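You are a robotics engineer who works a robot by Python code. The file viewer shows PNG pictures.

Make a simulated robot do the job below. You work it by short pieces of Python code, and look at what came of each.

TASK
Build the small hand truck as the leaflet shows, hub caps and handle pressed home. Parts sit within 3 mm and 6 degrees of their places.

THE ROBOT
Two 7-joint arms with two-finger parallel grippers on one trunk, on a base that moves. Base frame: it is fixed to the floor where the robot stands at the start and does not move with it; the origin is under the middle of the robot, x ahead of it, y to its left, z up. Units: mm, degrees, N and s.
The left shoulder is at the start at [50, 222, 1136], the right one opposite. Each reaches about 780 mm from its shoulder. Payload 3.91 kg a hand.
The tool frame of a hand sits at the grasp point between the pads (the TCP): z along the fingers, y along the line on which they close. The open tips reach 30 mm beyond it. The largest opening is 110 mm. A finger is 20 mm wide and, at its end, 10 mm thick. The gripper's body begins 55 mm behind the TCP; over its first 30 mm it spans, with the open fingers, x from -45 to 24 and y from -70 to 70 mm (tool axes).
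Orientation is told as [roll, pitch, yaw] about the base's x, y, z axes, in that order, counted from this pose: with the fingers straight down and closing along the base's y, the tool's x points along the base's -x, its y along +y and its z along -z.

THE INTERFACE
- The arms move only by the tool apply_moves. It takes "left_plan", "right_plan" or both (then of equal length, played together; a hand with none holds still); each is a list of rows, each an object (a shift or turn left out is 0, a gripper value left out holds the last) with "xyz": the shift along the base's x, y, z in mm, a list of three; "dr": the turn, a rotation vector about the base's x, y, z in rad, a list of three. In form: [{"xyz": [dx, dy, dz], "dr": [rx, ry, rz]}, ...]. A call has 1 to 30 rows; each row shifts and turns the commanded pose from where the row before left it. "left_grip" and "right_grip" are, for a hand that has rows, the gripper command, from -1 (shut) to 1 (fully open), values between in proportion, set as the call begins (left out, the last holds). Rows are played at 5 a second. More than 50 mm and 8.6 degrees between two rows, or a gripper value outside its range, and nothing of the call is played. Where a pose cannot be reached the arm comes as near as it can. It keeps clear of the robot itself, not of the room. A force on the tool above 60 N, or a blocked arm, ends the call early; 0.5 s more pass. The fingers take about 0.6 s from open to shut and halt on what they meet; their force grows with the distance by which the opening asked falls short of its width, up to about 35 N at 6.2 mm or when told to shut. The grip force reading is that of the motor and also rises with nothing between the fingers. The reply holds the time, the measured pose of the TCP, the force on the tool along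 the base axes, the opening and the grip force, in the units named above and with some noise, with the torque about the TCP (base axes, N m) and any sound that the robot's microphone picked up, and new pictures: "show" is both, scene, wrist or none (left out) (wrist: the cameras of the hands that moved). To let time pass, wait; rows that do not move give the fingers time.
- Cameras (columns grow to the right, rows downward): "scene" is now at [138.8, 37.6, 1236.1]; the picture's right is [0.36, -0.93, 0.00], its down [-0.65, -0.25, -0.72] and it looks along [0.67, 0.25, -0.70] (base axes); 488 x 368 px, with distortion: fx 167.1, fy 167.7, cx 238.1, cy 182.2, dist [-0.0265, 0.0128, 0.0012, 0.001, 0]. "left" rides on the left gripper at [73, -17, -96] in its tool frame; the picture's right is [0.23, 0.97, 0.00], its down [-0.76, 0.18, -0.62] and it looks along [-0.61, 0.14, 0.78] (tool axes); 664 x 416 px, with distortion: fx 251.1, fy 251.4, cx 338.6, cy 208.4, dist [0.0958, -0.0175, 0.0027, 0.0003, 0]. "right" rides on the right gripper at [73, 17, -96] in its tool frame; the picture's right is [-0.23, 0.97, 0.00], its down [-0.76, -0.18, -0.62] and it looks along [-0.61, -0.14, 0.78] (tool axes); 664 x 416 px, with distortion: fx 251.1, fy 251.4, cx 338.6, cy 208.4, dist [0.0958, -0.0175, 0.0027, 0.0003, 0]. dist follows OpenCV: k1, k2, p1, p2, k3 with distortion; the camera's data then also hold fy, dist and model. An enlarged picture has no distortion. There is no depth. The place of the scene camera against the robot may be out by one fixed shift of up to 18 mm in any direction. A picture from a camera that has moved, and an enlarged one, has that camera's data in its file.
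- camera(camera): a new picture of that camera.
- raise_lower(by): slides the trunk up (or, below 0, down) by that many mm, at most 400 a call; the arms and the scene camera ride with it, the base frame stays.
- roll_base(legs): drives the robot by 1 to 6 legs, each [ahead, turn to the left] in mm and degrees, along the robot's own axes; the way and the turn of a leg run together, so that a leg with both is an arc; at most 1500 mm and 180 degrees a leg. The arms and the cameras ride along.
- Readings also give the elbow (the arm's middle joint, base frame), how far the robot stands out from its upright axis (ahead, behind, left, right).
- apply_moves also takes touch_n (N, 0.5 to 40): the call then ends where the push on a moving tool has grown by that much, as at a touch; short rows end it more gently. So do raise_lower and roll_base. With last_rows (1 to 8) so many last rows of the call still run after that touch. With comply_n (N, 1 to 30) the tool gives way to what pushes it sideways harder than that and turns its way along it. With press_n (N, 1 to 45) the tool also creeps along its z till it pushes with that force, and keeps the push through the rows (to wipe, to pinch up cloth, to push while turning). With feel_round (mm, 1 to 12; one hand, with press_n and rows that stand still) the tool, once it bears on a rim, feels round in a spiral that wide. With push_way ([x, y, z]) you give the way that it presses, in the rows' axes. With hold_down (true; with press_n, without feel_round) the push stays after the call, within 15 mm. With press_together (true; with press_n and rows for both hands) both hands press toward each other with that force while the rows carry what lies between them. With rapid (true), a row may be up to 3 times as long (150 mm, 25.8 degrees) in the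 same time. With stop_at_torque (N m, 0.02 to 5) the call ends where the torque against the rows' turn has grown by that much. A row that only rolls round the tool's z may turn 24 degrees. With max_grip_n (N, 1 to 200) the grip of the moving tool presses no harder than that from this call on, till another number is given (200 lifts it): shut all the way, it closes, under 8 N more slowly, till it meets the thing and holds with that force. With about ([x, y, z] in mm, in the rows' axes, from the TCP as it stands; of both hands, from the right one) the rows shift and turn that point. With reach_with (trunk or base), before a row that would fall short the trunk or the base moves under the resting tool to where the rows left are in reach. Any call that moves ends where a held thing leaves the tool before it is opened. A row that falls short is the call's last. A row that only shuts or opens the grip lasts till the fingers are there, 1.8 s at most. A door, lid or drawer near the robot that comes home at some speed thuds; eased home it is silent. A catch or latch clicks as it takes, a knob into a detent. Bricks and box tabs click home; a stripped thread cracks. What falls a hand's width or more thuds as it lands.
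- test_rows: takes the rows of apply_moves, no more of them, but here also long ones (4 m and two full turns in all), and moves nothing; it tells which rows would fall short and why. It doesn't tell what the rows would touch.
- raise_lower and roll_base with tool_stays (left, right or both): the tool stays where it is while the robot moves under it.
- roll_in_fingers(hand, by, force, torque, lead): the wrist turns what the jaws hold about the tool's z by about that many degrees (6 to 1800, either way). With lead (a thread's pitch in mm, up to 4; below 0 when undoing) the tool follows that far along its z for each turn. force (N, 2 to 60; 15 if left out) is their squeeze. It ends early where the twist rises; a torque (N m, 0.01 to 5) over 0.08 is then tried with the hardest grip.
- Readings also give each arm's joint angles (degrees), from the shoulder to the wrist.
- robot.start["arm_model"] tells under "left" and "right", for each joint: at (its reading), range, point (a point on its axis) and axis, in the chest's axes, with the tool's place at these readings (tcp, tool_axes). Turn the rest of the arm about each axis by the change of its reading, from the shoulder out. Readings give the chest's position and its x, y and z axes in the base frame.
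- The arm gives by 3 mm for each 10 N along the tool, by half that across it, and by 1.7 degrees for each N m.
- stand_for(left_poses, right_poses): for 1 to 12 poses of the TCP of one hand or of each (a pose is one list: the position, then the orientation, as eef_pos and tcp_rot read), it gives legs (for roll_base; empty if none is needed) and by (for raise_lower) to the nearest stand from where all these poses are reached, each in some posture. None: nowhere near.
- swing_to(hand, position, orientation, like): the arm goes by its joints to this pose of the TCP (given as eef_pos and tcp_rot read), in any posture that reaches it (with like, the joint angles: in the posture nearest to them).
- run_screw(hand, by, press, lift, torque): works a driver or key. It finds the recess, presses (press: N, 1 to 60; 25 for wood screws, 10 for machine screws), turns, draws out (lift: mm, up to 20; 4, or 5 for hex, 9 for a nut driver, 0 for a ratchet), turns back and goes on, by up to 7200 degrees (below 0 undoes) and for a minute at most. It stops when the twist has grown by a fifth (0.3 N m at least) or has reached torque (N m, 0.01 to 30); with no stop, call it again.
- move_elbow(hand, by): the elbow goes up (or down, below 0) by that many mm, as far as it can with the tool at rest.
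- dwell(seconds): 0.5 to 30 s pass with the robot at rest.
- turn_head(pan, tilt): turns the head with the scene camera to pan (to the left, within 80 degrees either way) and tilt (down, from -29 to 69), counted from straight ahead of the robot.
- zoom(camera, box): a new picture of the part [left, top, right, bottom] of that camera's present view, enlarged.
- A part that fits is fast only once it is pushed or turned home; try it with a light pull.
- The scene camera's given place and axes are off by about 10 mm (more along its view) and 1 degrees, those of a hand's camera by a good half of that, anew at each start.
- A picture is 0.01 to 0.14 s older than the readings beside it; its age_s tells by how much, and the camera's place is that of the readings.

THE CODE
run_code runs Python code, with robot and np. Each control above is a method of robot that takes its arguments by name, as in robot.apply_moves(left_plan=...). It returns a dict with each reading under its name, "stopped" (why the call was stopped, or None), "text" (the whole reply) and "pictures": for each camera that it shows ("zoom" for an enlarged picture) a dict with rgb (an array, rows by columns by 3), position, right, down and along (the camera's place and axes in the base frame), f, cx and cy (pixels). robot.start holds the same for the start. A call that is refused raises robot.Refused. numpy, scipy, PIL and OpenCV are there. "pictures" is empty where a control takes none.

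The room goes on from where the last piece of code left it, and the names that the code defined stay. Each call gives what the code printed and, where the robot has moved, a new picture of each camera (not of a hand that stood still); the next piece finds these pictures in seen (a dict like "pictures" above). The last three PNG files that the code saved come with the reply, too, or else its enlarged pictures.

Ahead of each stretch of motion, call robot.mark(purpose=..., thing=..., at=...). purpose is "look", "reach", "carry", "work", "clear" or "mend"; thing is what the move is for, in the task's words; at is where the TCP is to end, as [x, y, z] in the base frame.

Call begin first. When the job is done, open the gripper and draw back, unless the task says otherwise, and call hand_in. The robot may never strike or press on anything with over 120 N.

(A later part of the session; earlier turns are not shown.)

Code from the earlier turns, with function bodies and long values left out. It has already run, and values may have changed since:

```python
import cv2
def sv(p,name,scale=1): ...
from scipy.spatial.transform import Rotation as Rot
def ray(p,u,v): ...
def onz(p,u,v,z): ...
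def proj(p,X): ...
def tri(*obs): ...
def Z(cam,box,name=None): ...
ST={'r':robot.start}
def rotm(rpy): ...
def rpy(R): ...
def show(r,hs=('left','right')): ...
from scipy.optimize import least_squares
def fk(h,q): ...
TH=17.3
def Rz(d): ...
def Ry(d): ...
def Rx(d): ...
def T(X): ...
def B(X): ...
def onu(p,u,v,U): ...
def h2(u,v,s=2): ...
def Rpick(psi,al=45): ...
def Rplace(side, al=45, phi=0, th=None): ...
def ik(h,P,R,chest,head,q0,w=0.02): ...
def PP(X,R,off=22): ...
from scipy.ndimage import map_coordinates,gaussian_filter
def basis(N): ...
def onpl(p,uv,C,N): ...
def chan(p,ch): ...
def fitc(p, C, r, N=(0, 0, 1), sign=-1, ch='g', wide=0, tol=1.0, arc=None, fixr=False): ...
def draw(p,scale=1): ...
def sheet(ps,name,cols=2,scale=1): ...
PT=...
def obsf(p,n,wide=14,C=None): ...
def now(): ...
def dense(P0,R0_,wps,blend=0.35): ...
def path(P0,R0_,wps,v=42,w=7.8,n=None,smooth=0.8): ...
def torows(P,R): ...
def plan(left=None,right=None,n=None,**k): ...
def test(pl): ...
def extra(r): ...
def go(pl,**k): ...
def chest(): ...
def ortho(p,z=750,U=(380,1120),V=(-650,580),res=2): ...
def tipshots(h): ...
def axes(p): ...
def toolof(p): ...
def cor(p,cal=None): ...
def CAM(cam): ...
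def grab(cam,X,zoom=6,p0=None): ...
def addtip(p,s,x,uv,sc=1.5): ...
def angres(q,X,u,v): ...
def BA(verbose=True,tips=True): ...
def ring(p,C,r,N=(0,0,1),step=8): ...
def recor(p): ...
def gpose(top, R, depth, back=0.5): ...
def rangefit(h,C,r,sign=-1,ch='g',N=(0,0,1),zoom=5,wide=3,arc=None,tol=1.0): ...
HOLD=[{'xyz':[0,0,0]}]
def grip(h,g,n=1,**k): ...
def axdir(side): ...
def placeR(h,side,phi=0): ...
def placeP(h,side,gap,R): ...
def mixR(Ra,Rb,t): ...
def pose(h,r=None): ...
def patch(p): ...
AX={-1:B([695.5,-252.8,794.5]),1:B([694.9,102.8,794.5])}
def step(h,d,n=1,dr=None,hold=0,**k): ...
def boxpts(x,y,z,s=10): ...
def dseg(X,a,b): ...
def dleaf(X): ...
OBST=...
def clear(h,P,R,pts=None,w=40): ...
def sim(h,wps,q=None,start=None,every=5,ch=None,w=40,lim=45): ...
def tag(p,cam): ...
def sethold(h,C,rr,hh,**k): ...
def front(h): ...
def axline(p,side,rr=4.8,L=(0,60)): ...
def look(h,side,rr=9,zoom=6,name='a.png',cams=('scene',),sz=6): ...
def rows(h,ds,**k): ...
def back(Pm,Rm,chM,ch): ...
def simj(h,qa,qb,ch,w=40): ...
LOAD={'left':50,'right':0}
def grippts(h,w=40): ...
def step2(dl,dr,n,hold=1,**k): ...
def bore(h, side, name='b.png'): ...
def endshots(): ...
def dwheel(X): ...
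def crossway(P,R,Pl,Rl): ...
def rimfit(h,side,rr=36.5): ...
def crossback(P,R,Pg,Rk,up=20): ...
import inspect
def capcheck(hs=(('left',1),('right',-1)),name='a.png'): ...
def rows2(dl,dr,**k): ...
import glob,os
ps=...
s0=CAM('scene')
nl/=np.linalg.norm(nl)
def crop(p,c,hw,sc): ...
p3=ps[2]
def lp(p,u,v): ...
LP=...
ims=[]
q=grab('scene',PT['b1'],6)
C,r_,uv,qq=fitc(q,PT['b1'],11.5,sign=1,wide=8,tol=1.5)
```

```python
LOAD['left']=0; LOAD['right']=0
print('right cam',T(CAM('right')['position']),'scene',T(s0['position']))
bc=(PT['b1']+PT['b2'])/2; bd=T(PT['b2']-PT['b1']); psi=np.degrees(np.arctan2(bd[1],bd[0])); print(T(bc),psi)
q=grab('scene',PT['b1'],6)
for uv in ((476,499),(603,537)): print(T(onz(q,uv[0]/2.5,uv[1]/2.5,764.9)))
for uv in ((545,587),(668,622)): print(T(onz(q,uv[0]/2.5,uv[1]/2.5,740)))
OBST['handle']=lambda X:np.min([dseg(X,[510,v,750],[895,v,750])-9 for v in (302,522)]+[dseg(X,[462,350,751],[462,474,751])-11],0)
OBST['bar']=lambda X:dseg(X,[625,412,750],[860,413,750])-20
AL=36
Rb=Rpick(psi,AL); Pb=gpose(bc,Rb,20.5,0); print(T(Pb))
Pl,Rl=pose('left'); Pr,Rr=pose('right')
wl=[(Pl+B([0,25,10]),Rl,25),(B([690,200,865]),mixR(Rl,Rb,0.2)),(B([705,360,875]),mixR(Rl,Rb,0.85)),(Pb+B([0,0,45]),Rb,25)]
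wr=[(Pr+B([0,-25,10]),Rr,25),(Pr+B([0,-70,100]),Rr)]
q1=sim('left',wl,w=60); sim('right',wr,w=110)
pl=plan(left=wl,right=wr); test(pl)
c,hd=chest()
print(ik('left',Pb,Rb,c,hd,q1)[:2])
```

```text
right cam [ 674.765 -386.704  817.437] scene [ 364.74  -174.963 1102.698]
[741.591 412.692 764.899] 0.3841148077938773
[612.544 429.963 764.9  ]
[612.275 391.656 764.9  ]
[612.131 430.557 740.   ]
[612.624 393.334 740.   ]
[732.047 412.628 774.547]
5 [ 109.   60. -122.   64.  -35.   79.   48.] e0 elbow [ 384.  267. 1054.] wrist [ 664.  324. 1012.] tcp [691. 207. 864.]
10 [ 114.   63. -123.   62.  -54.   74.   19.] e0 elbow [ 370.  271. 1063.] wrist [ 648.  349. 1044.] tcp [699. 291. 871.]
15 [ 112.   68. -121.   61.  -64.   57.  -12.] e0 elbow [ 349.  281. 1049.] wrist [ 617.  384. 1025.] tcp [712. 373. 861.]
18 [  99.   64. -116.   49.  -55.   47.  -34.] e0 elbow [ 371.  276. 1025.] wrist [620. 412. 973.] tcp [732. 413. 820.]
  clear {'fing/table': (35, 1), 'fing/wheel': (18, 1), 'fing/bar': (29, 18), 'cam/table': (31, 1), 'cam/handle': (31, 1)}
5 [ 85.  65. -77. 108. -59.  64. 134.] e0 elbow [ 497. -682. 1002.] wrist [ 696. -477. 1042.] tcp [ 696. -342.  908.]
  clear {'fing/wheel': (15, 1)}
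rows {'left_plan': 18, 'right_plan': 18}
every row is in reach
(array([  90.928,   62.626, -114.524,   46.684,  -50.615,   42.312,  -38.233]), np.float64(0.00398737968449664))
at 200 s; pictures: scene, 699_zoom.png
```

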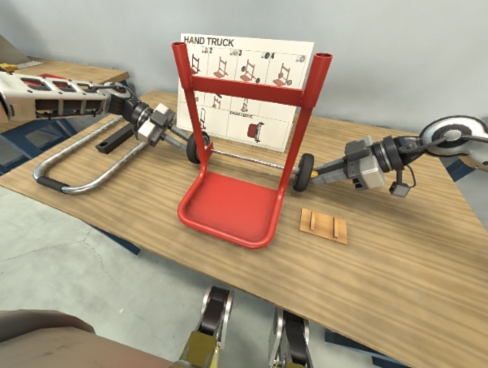

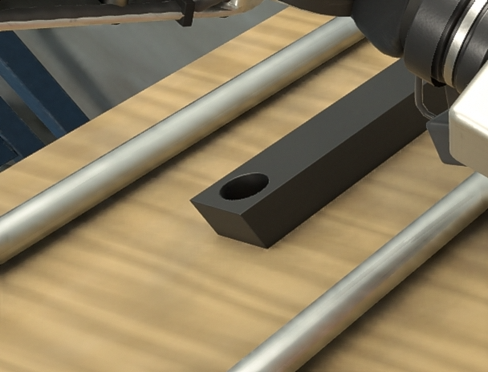

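```python
robot.mark(purpose='clear',thing='hub caps',at=[float(x) for x in B([611,-350,900])])
r=go({'left_plan':HOLD,'right_plan':HOLD},left_grip=0.16,right_grip=0.4)
Pl,Rl=pose('left'); Pr,Rr=pose('right')
wl=[(Pl+B([0,25,10]),Rl,25),(B([690,200,865]),mixR(Rl,Rb,0.2)),(B([712,365,868]),mixR(Rl,Rb,0.85)),(Pb+B([0,0,42]),Rb,25)]
wr=[(Pr+B([0,-25,10]),Rr,25),(B([611,-350,900]),Rr)]
pl=plan(left=wl); pr=plan(right=wr)['right_plan']; pl['right_plan']=pr+HOLD*(len(pl['left_plan'])-len(pr)); test(pl)
if ST['r']['left_grip_width']>50 and ST['r']['right_grip_width']>50:
    robot.mark(purpose='reach',thing='cross bar',at=[float(x) for x in Pb])
    r=go(pl)
    ps=[grab('left',bc,1.6),grab('scene',bc,3),grab('scene',AX[-1],6),grab('scene',AX[1],6)]
    for q in ps[:2]:
        ring(q,PT['b1'],12.4); ring(q,PT['b2'],12.4); ring(q,bc,19)
    sheet(ps,'a.png',2,1.4)
```

```text
t 201.0 stopped: None
  left [622.9, 327.0, 805.1] [22.3, -49.8, -89.6] F [0.6, 0.4, -0.9] T [-0.01, -0.01, 0.0] w 64.0 gf 0.1 q [97.7, 59.3, -121.6, 72.3, -19.7, 66.7, 60.9]
  right [745.6, -52.7, 808.3] [-0.4, -45.1, 107.9] F [0.2, -0.1, 1.1] T [0.03, -0.01, -0.02] w 77.2 gf 0.1 q [75.6, 54.3, -85.2, 106.4, -71.5, 48.5, 137.5]
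rows {'left_plan': 18, 'right_plan': 18}
every row is in reach
t 205.1 stopped: None
  left [574.3, 616.0, 814.2] [-0.5, 36.2, -162.6] F [0.6, -0.1, -0.2] T [0.0, -0.03, 0.03] w 64.0 gf 0.2 q [96.0, 63.9, -113.2, 47.5, -55.9, 47.1, -35.2]
  right [687.4, -156.9, 899.4] [0.1, -44.9, 107.3] F [0.4, -0.2, 1.2] T [-0.01, -0.04, 0.0] w 77.2 gf 0.0 q [82.2, 78.6, -76.5, 127.9, -60.6, 58.7, 140.4]
at 205 s; pictures: scene, right, left, a.png
```

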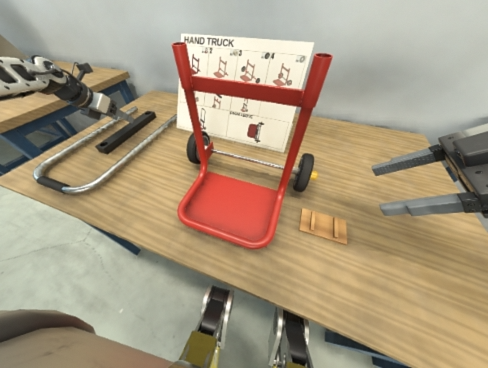

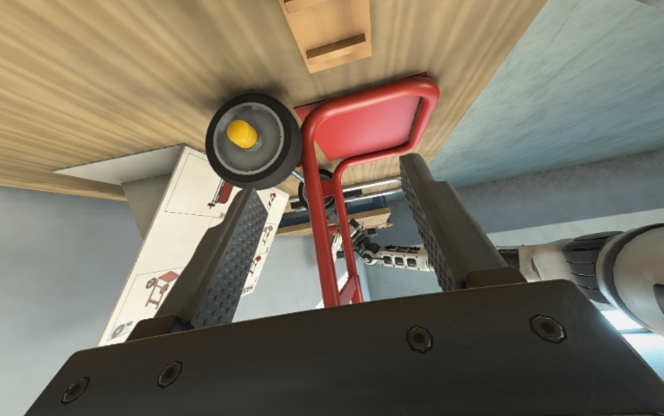

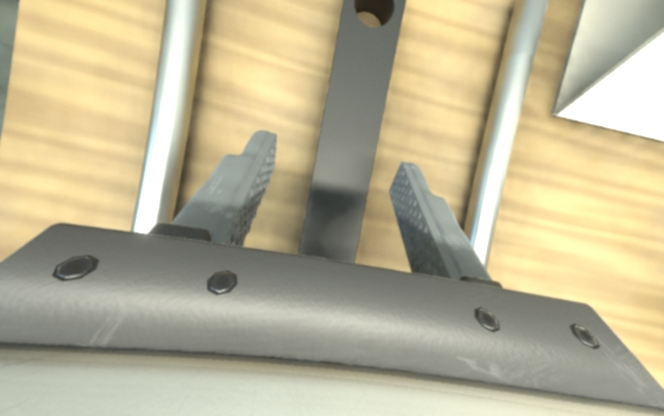

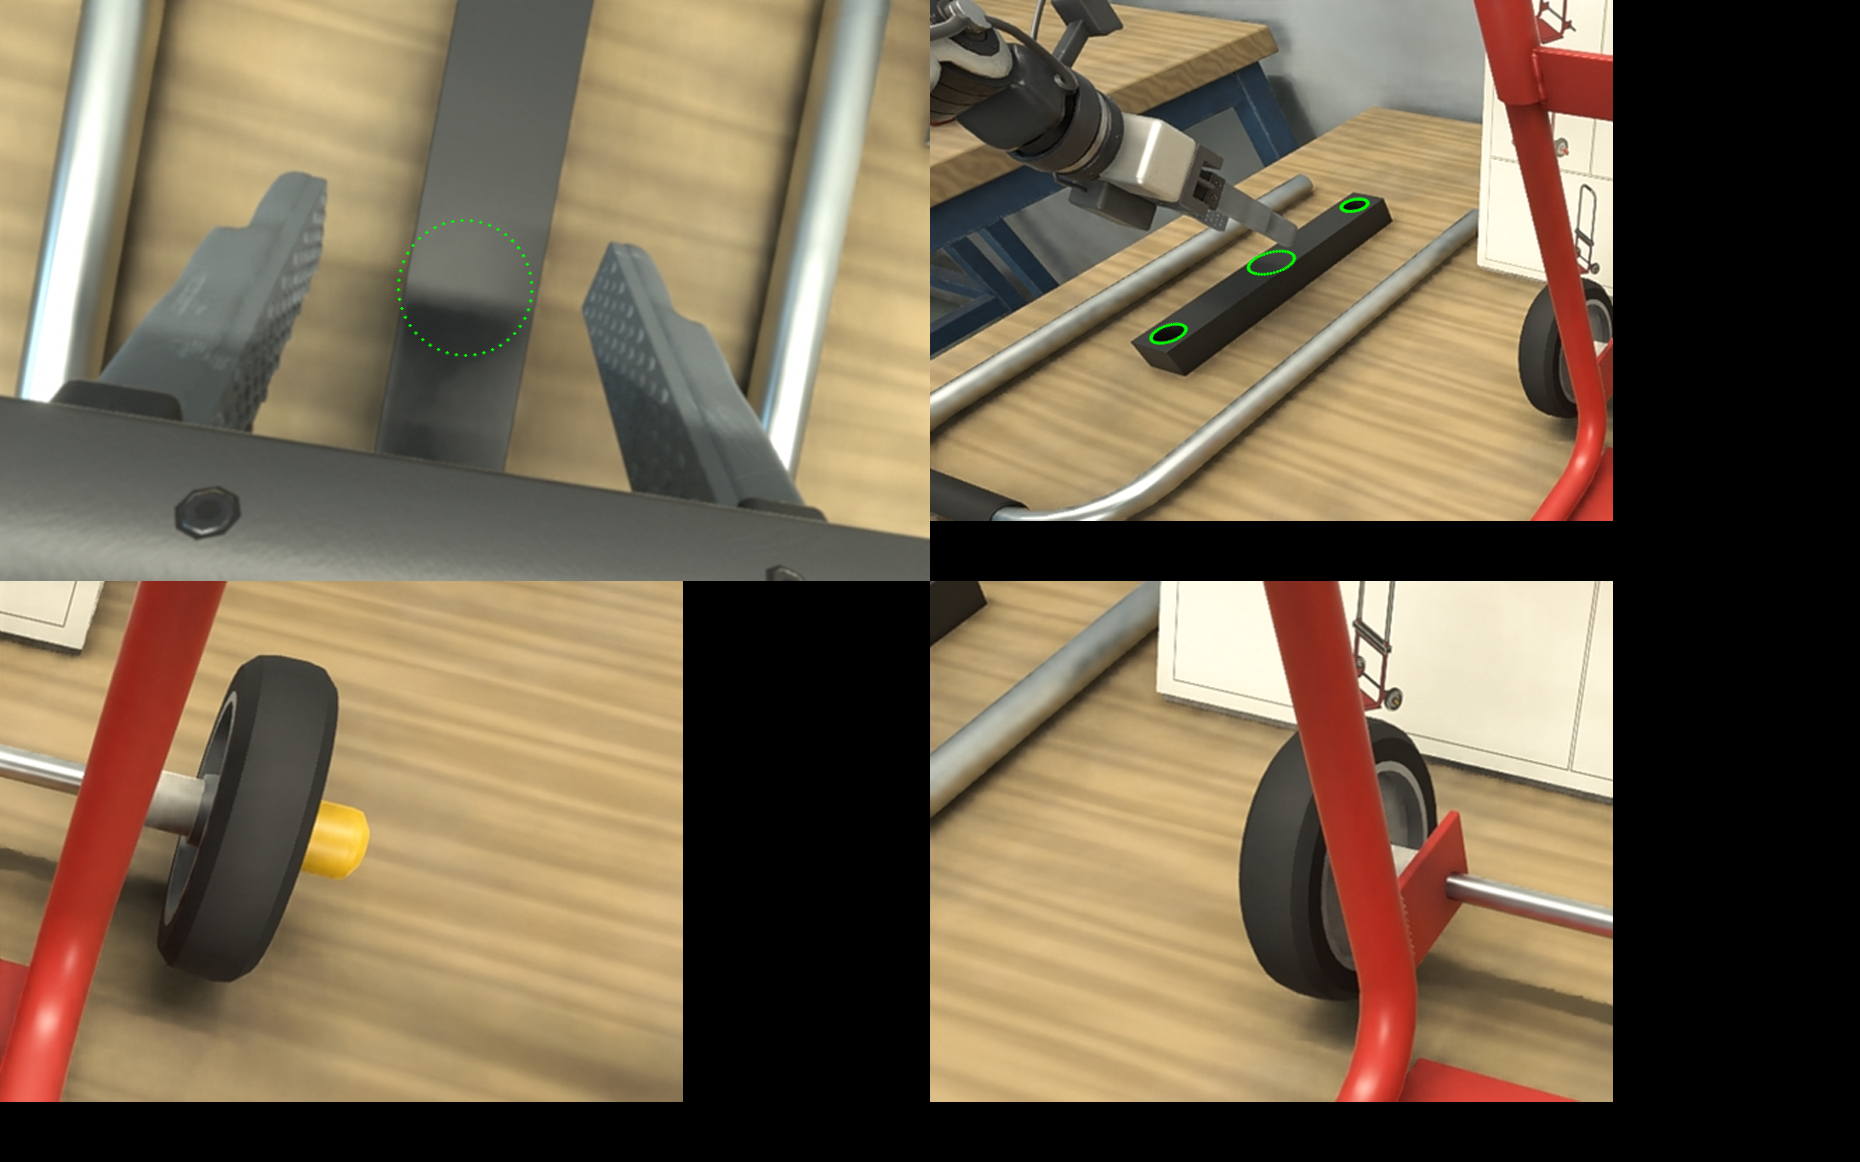

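```python
def edgepts(p,X,Tn,w=8,mode=None):
    # X model points, Tn 3D tangents; returns found uv, normal, strength
    uv=proj(p,X); t=proj(p,X+Tn*0.5)-uv; t/=np.linalg.norm(t,axis=1)[:,None]; n=np.stack([-t[:,1],t[:,0]],1)
    s=np.arange(-w,w+.01,.25); U=uv[:,None]+n[:,None]*s[None,:,None]
    im=p['rgb'].astype(float); H,W=im.shape[:2]
    V=np.stack([map_coordinates(im[...,c],[U[...,1],U[...,0]],order=1,mode='nearest') for c in range(3)],-1)
    if mode is not None: V=(V@np.array(mode,float))[...,None]
    G=np.linalg.norm(gaussian_filter(np.gradient(V,axis=1),(0,3,0)),axis=2)*4; k=G.argmax(1); st=G.max(1)
    ok=(k>0)&(k<len(s)-1)&(uv[:,0]>w)&(uv[:,0]<W-w)&(uv[:,1]>w)&(uv[:,1]<H-w)
    return uv+n*s[k][:,None],n,st*ok
def seg(A,Bp,n=30): 
    A,Bp=np.array(A,float),np.array(Bp,float); t=np.linspace(0,1,n)[:,None]; return A+(Bp-A)*t,np.tile((Bp-A)/np.linalg.norm(Bp-A),(n,1))
p=grab('left',bc+B([30,0,0]),1.3)
for v in (-19,19):
    X,Tn=seg(bc+B([-35,v,0]),bc+B([100,v,0])); uv,n,st=edgepts(p,X,Tn,10); Y=T(onpl(p,uv[st>10],bc,np.array([0,0,1.])))
    k=np.polyfit(Y[:,0]-741.6,Y[:,1],1); print(v,np.degrees(k[0]),k[1],len(Y)); p.setdefault('ov',[]).append(uv)
q=grab('left',PT['b2'],4); C,r_,uv,qq=fitc(q,PT['b2'],12.4,sign=1,wide=4,tol=1.5); print(T(C),r_,qq)
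sheet([p,q],'a.png',2,1.4); print(T(pose('left')[0]))
```

```text
-19 0.5133111177317375 391.8440276618942 30
19 0.9269556873197498 429.2491916569007 20
[850.749 411.454 764.895] 12.431079819132323 (0.142, 40)
[731.502 417.35  814.2  ]
at 205 s; pictures: a.png
```

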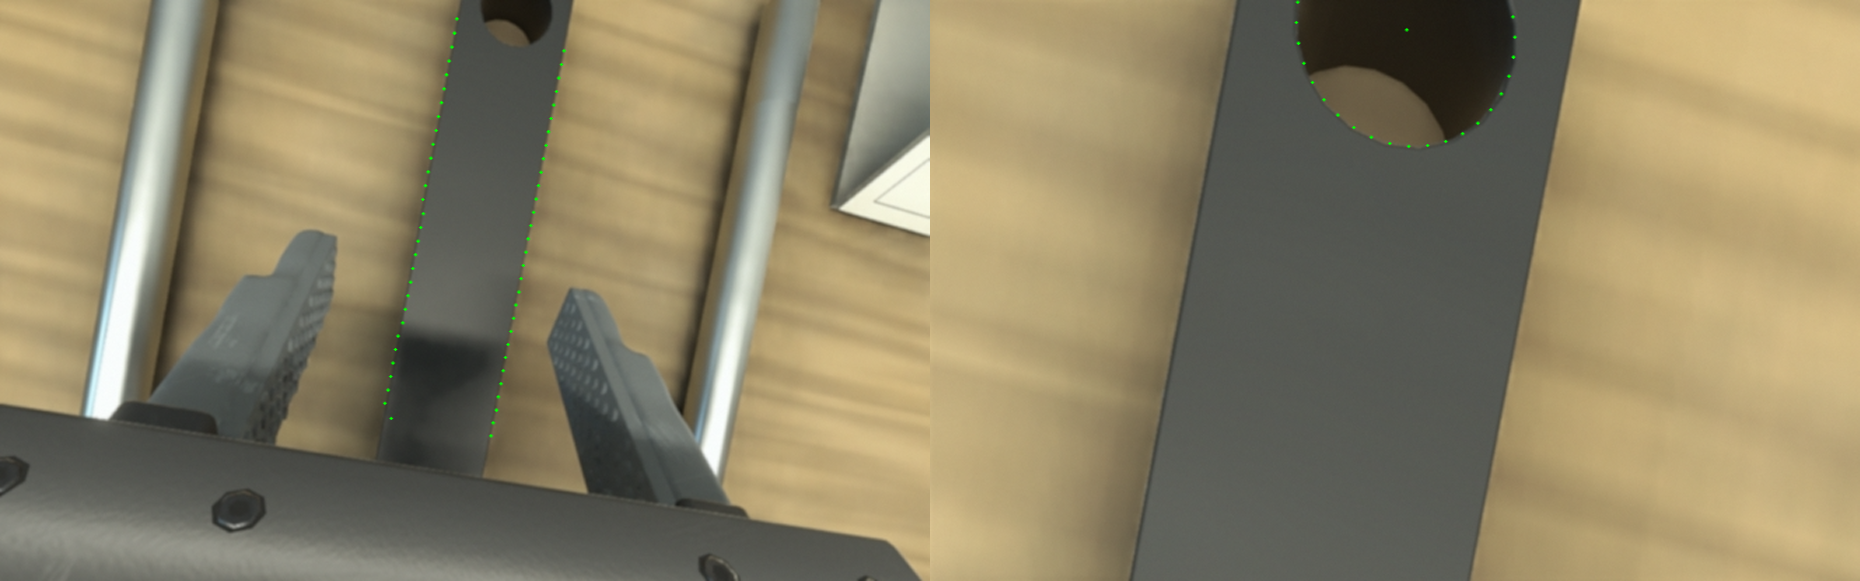

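```python
bc2=B([741.0,410.5,764.0]); Pb=gpose(bc2,Rb,19,0); P,R=pose('left'); d=T(Pb-P); print(d)
r=rows('left',[d*[.5,.5,.2],d*[.4,.4,.35],d*[.1,.1,.28],d*[0,0,.17],[0,0,0]])
def baredges(h,C,ua=(-20,70)):
    p=grab(h,C+B([20,0,0]),1.3); o=[]
    for v in (-19,19):
        X,Tn=seg(C+B([ua[0],v,0]),C+B([ua[1],v,0])); uv,n,st=edgepts(p,X,Tn,12); Y=T(onpl(p,uv[st>10],C,np.array([0,0,1.])))
        k=np.polyfit(Y[:,0]-T(C)[0],Y[:,1],1); print(v,np.degrees(k[0]),k[1],len(Y)); p.setdefault('ov',[]).append(uv); o.append(k[1])
    return p,np.mean(o)
p,vc=baredges('left',bc2,(15,70)); print(vc,T(pose('left')[0]))
sheet([p,grab('scene',bc2,5)],'a.png',2,1.4)
```

```text
[ -0.045  -6.914 -39.052]
t 206.4 stopped: None
  left [577.7, 608.6, 777.0] [-0.5, 36.0, -162.6] F [0.0, 0.6, 0.9] T [-0.01, -0.01, 0.01] w 64.0 gf 0.0 q [90.4, 63.4, -112.4, 48.6, -54.2, 42.0, -35.9]
  moved [  1.   -8.1 -37.2] F [0.2 0.6 0.9]
-19 0.5313772917104813 391.7825807931951 29
19 0.2903771605731014 430.67596183654797 30
411.22927131487154 [732.548 409.274 777.   ]
at 206 s; pictures: scene, left, a.png
```

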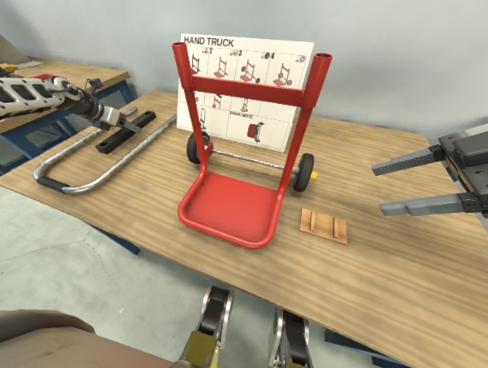

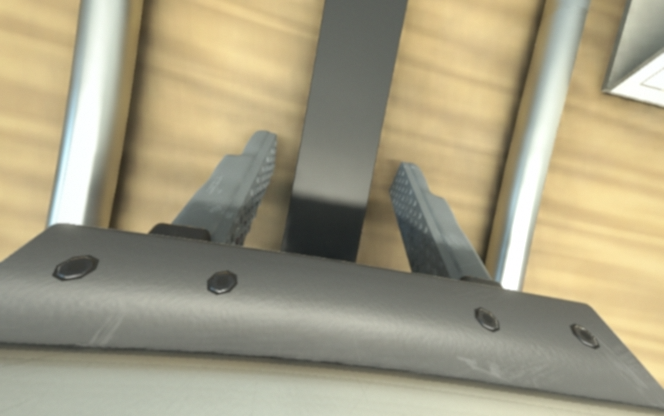

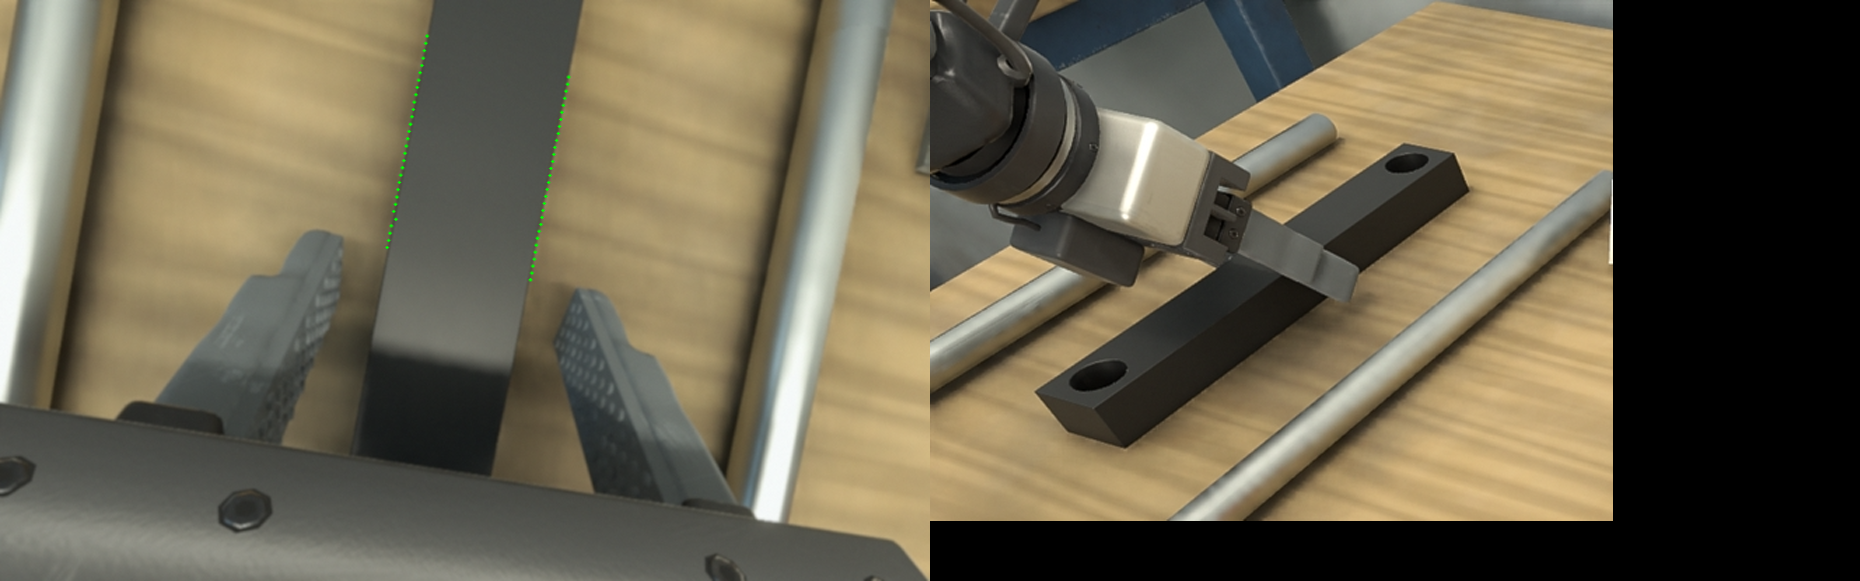

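```python
r=rows('left',[[0,1.5,-1.2],[0,0,0],[0,0,0]],left_grip=-1)
P,R=pose('left')
p,vc=baredges('left',bc2,(25,70)); print(vc,T(P))
s0=CAM('scene'); ps=[p]
for k in ('b1','b2'):
    q=grab('scene',PT[k],6,p0=s0); C,r_,uv,qq=fitc(q,PT[k],12.4,sign=1,wide=5,tol=1.5); print(T(C),r_,qq); ps.append(q)
ps.append(grab('scene',B([470,412,750]),4,p0=s0))
sheet(ps,'a.png',2,1.4)
HB=ps
```

```text
t 207.4 stopped: None
  left [575.7, 610.0, 775.6] [-0.5, 36.0, -162.7] F [0.1, -0.9, -0.4] T [0.01, -0.01, 0.0] w 37.3 gf 35.4 q [90.0, 63.2, -112.1, 47.9, -53.8, 42.1, -36.5]
  moved [-1.5  1.9 -1.4] F [-0.2 -0.9 -0.4]
-19 0.4110046160251242 392.3367030585649 30
19 0.16499999865443013 431.08774119165463 30
411.71222212510975 [731.054 411.205 775.6  ]
[632.952 411.94  764.902] 12.258581402930215 (0.114, 88)
[853.859 413.489 764.895] 12.196460999069272 (0.147, 85)
at 207 s; pictures: scene, left, a.png
```

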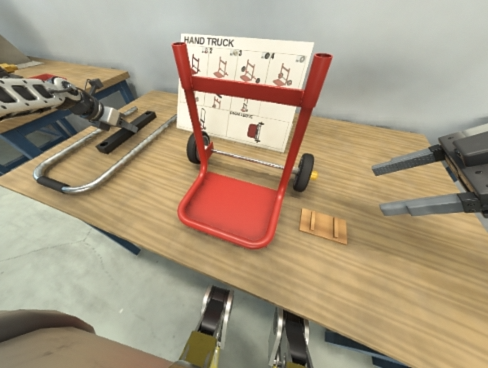

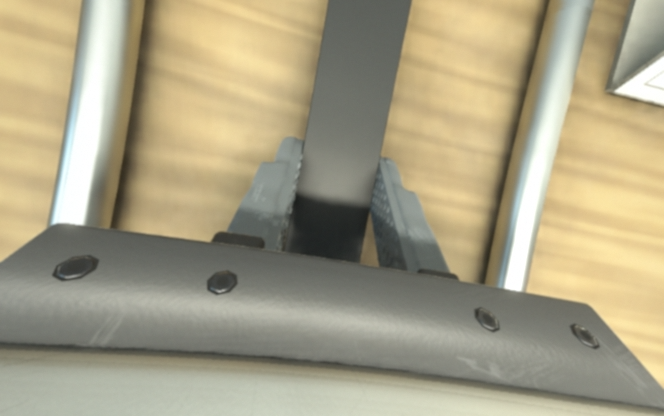

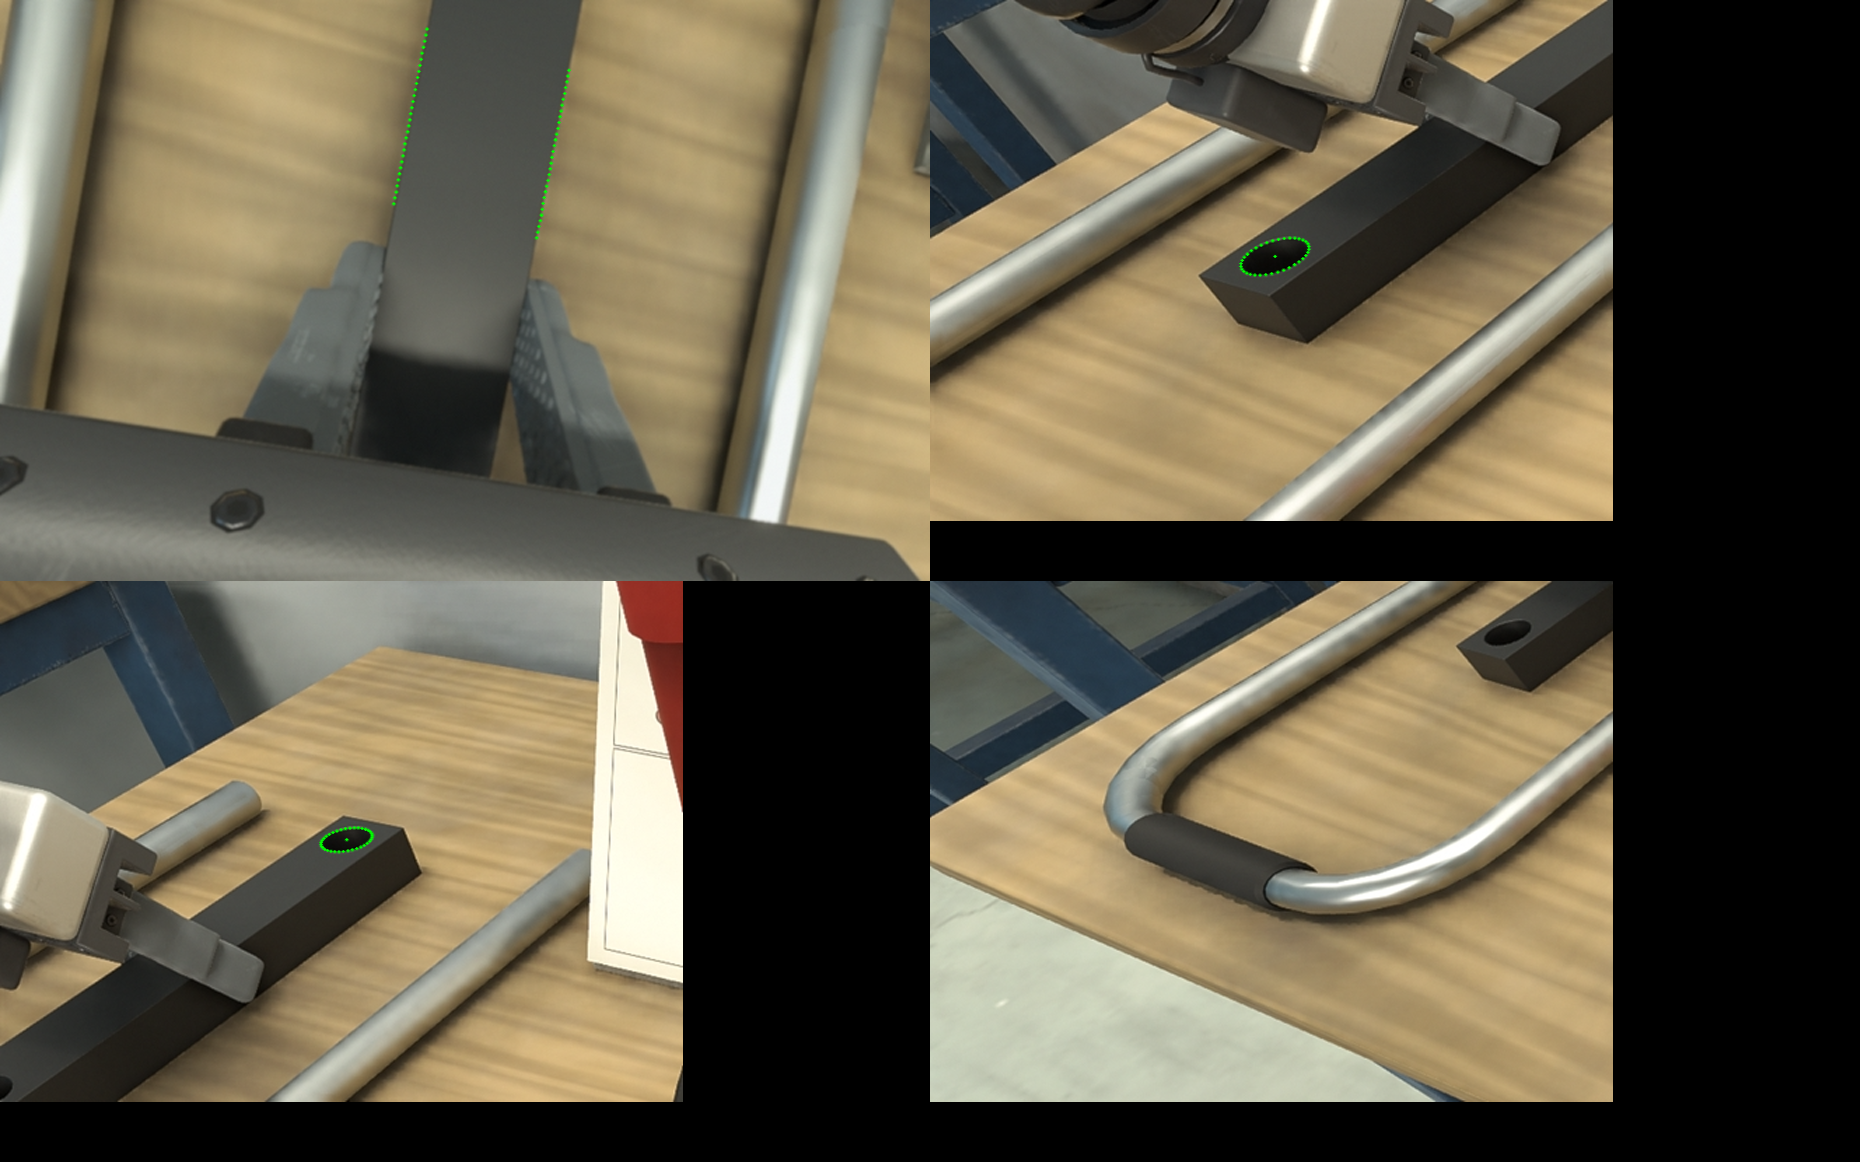

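```python
P,R=pose('left')
BAR=dict(c=R.T@(B([741.2,411.6,764.8])-P),R=R.T@Rz(TH+0.35))   # bar frame: x along (to far hole), z up, origin top centre
def barpose(P,R): return P+R@BAR['c'],R@BAR['R']
def toolforbar(C,Rbar): R=Rbar@BAR['R'].T; return C-R@BAR['c'],R
c,hd=chest(); q0=np.array(ST['r']['left_joint angles'])
def Rfrom(x,z): 
    z=np.array(z,float)/np.linalg.norm(z); x=np.array(x,float); x=x-z*(x@z); x/=np.linalg.norm(x); return Rz(TH)@np.stack([x,np.cross(z,x),z],1)
FL=Rz(TH)@Rot.from_rotvec(np.pi*np.array([1,0,-1])/2**.5).as_matrix()@Rz(-TH)
for up in (150,):
    ch=(c+[0,0,up],hd)
    Pf,Rf=toolforbar(B([648.7,-75.7,1046+24+12]),Rz(TH-90))
    P1=P+[0,0,up]
    wl=[(B([700,330,1080]),mixR(R,Rf,0.15)),(B([655,130,1150]),mixR(R,Rf,0.65)),(Pf+B([0,15,35]),mixR(R,Rf,0.97)),(Pf,Rf,20)]
    q1=sim('left',wl,q=q0,start=(P1,R),ch=ch,w=38,every=4)
    for tl in (0,20):
        Rh=Rfrom([0,-1,0],[0,np.sin(np.radians(tl)),-np.cos(np.radians(tl))]); Ph=B([462,412,751])-Rh[:,2]*20
        print('handle pick',tl)
        q2=sim('left',[(Pf+B([0,40,60]),Rf),(B([560,250,1100]),mixR(Rf,Rh,.5)),(Ph+[0,0,80],Rh),(Ph,Rh)],q=q1,start=(Pf,Rf),ch=ch,every=4)
```

```text
4 [ 112.   74. -111.   71.  -70.   58.  -26.] e0 elbow [ 318.  290. 1192.] wrist [ 596.  366. 1202.] tcp [ 706.  347. 1048.]
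8 [ 120.   76. -106.   87.  -64.   72.  -34.] e0 elbow [ 306.  291. 1202.] wrist [ 586.  293. 1269.] tcp [ 677.  228. 1116.]
12 [ 120.   68. -102.   97.  -53.   77.  -42.] e0 elbow [ 341.  279. 1224.] wrist [ 605.  190. 1299.] tcp [ 653.   89. 1145.]
16 [ 113.   51. -100.  101.  -48.   70.  -49.] e0 elbow [ 420.  239. 1239.] wrist [ 643.   59. 1272.] tcp [ 648.  -53. 1118.]
18 [ 110.   49. -101.  103.  -49.   67.  -50.] e0 elbow [ 429.  235. 1231.] wrist [ 647.   46. 1247.] tcp [ 648.  -66. 1093.]
  clear {}
handle pick 0
4 [117.  60. -99.  98. -48.  85. -58.] e0 elbow [ 376.  264. 1234.] wrist [ 627.  138. 1302.] tcp [ 628.   38. 1141.]
8 [ 120.   76. -102.   94.  -60.  101.  -74.] e0 elbow [ 305.  291. 1203.] wrist [ 579.  259. 1288.] tcp [ 580.  188. 1112.]
12 [ 115.   89. -107.   92.  -76.   99.  -93.] e0 elbow [ 248.  296. 1168.] wrist [ 530.  340. 1211.] tcp [ 531.  298. 1026.]
16 [ 106.   95. -118.   86.  -87.   79. -107.] e0 elbow [ 217.  293. 1150.] wrist [ 481.  392. 1088.] tcp [481. 381. 899.]
20 [  88.   83. -132.   71.  -72.   49. -117.] e0 elbow [ 273.  296. 1146.] wrist [462. 412. 961.] tcp [462. 412. 771.]
  clear {'fing/table': (2, 20), 'fing/handle': (9, 20)}
handle pick 20
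4 [ 118.   59. -100.   98.  -49.   86.  -57.] e0 elbow [ 379.  262. 1238.] wrist [ 627.  131. 1306.] tcp [ 628.   37. 1141.]
8 [ 122.   74. -103.   97.  -65.  102.  -71.] e0 elbow [ 310.  289. 1210.] wrist [ 579.  234. 1296.] tcp [ 580.  187. 1112.]
12 [ 118.   89. -108.  101.  -88.  100.  -86.] e0 elbow [ 246.  296. 1167.] wrist [ 531.  295. 1216.] tcp [ 531.  296. 1026.]
16 [ 108.   98. -121.  101. -110.   77.  -90.] e0 elbow [ 201.  290. 1144.] wrist [ 481.  327. 1081.] tcp [481. 375. 898.]
20 [  93.   86. -137.   88. -115.   47.  -77.] e0 elbow [ 259.  297. 1149.] wrist [462. 340. 948.] tcp [462. 405. 770.]
  clear {'fing/table': (-1, 20), 'fing/handle': (9, 20)}
at 207 s; pictures: none, as the robot has not moved
```

```python
robot.mark(purpose='carry',thing='cross bar',at=[float(x) for x in Pf])
r=robot.raise_lower(by=150); ST['r']=r; show(r,['left','right']); print(r['chest position'])
SK={-1:B([649,-185.3,1046]),1:B([648.4,33.9,1046])}
s0=CAM('scene'); ps=[grab('scene',SK[1],6,p0=s0),grab('scene',SK[-1],6,p0=s0),grab('right',SK[-1],4),CAM('left')]
for q in ps[:3]:
    for s in SK: ring(q,SK[s],12,step=15)
sheet(ps,'a.png',2,1.5)
```

```text
t 210.5 stopped: the arm was blocked (the scanner: something stands in the trunk's way); the commanded pose is now the measured one
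  left [576.1, 609.4, 895.4] [-0.5, 36.0, -162.7] F [-0.7, -0.6, -0.7] T [-0.03, -0.01, 0.0] w 37.3 gf 35.1 q [91.8, 62.9, -115.5, 48.1, -51.5, 41.5, -37.1]
  right [686.7, -155.9, 1020.3] [0.1, -44.9, 107.3] F [0.2, 0.4, 0.5] T [-0.01, 0.01, 0.04] w 77.2 gf 0.1 q [83.2, 78.6, -77.4, 127.9, -60.4, 58.6, 140.3]
[299.0, -146.6, 1130.9]
at 211 s; pictures: scene, right, left, a.png
```

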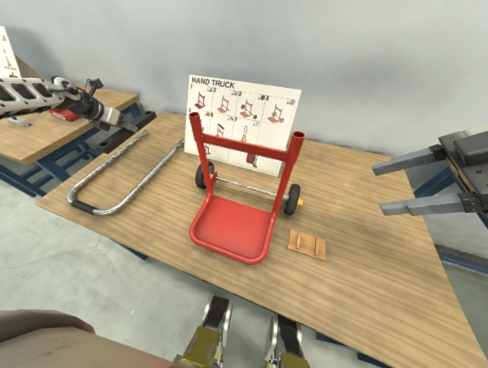

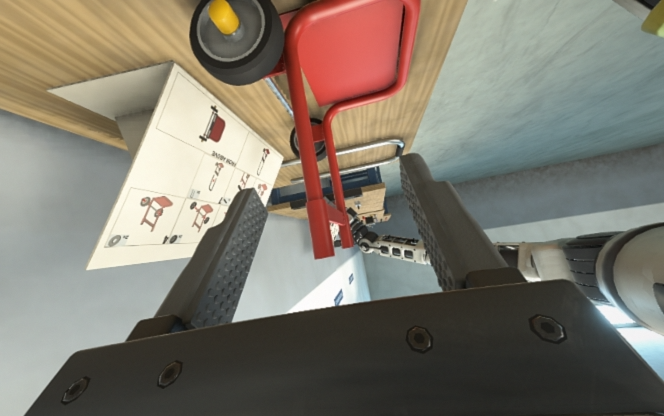

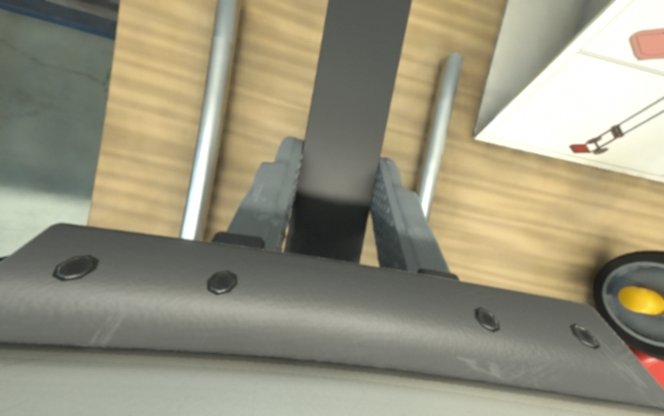

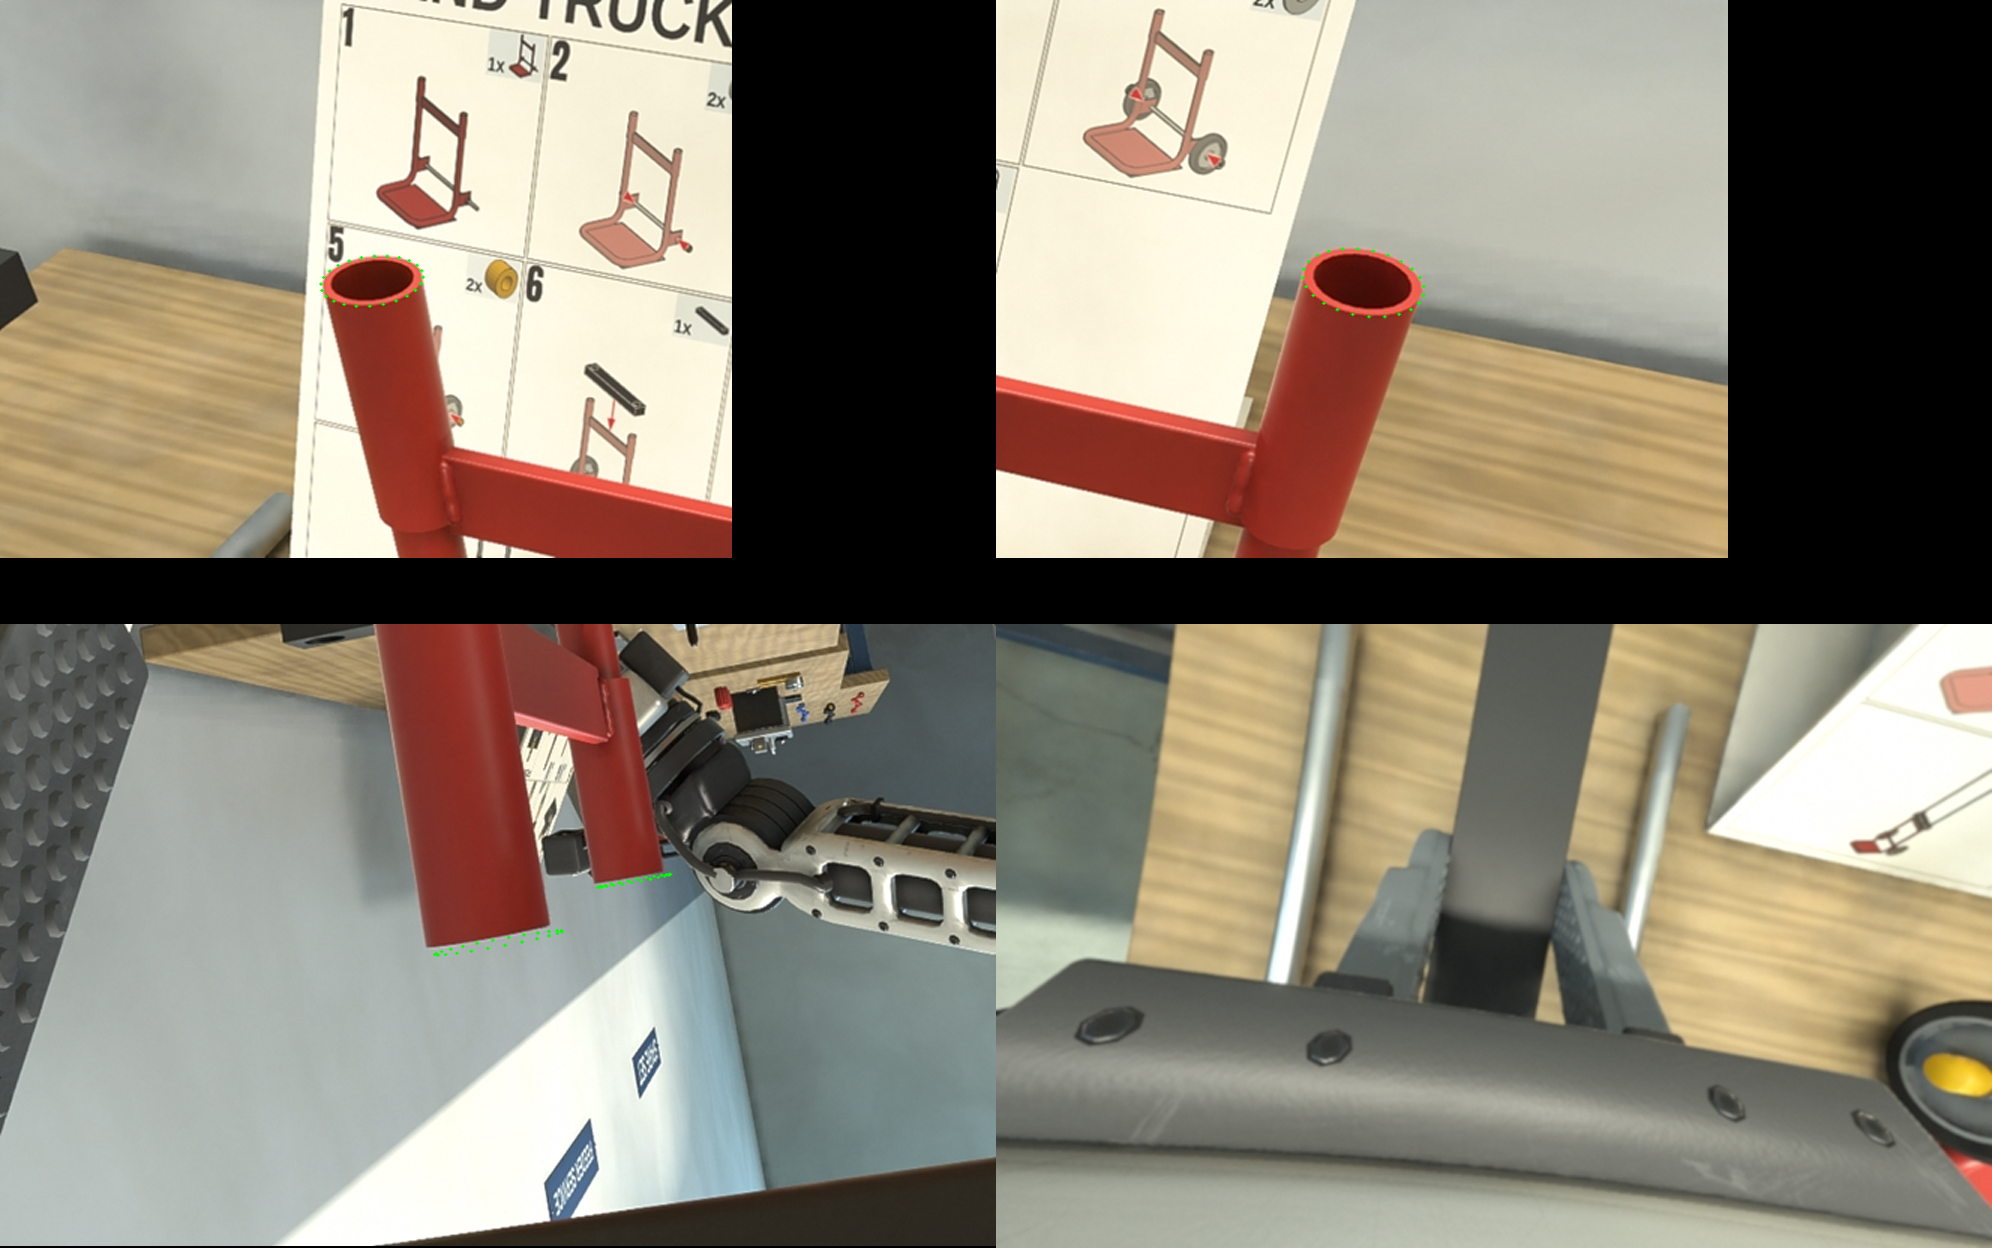

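```python
Zv=np.array([0,0,1.])
RED=(1,-.5,-.5)
def cylsil(p,C,A,r,t0,t1,n=14):
    # silhouette lines of a cylinder through C along A from t0 to t1
    d=p['position']-C; d=d-A*(d@A); L=np.linalg.norm(d); d/=L; s=np.cross(A,d); ca=r/L; sa=np.sqrt(1-ca*ca)
    o=[seg(C+r*(ca*d+k*sa*s)+A*t0,C+r*(ca*d+k*sa*s)+A*t1,n) for k in (1,-1)]
    return np.vstack([x[0] for x in o]),np.vstack([x[1] for x in o])
def circ(p,C,A,r,half=180,n=30):
    d=p['position']-C; d=d-A*(d@A); d/=np.linalg.norm(d); s=np.cross(A,d); th=np.radians(np.linspace(-half,half,n))[:,None]
    return C+r*(np.cos(th)*d+np.sin(th)*s),-np.sin(th)*d+np.cos(th)*s
def mfit(model,x0,ws=(14,6,3),prior=None,thr=4,ov=True):
    # model(x) -> list of (p,X,Tn,mode)
    x=np.array(x0,float)
    for w in ws:
        obs=[edgepts(p,X,Tn,w,m) for p,X,Tn,m in model(x)]
        def f(y):
            o=[((proj(p,X)-uv)*n).sum(1)[st>thr] for (p,X,Tn,m),(uv,n,st) in zip(model(y),obs)]
            return np.concatenate(o+([] if prior is None else [(y-x0)*prior]))
        s=least_squares(f,x,loss='cauchy',f_scale=max(.4,w/8)); x=s.x
    if ov:
        for (p,X,Tn,m) in model(x): p.setdefault('ov',[]).append(proj(p,X))
    J=s.jac; sd=np.sqrt(np.diag(np.linalg.pinv(J.T@J)))*.5
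    return x,round(float(np.median(abs(s.fun))),3),len(s.fun),sd
for q in ps: q['ov']=[]
def skmodel(x):
    out=[]
    for s,C,q in ((1,B(x[0:3]),ps[0]),(-1,B(x[3:6]),ps[1])):
        out+=[(q,*cylsil(q,C,Zv,x[6],-2,-32),RED),(q,*circ(q,C,Zv,x[7]),(1,0,0)),(ps[2],*cylsil(ps[2],C,Zv,x[6],-2,-32),RED),(ps[2],*circ(ps[2],C,Zv,x[6],60,12),RED)]
    return out
x,e,n,sd=mfit(skmodel,[650.8,35.8,1044.5,651.4,-185.4,1044.5,11.8,9.6]); print(x,e,n,sd,np.linalg.norm(x[:3]-x[3:6]))
xs=x
sheet(ps[:3],'a.png',2,1.5)
```

```text
[ 650.088   35.082 1045.048  650.761 -185.171 1045.089   11.678    9.721] 0.129 181 [0.064 0.071 0.065 0.032 0.038 0.048 0.023 0.033] 220.25441515844528
at 211 s; pictures: a.png
```

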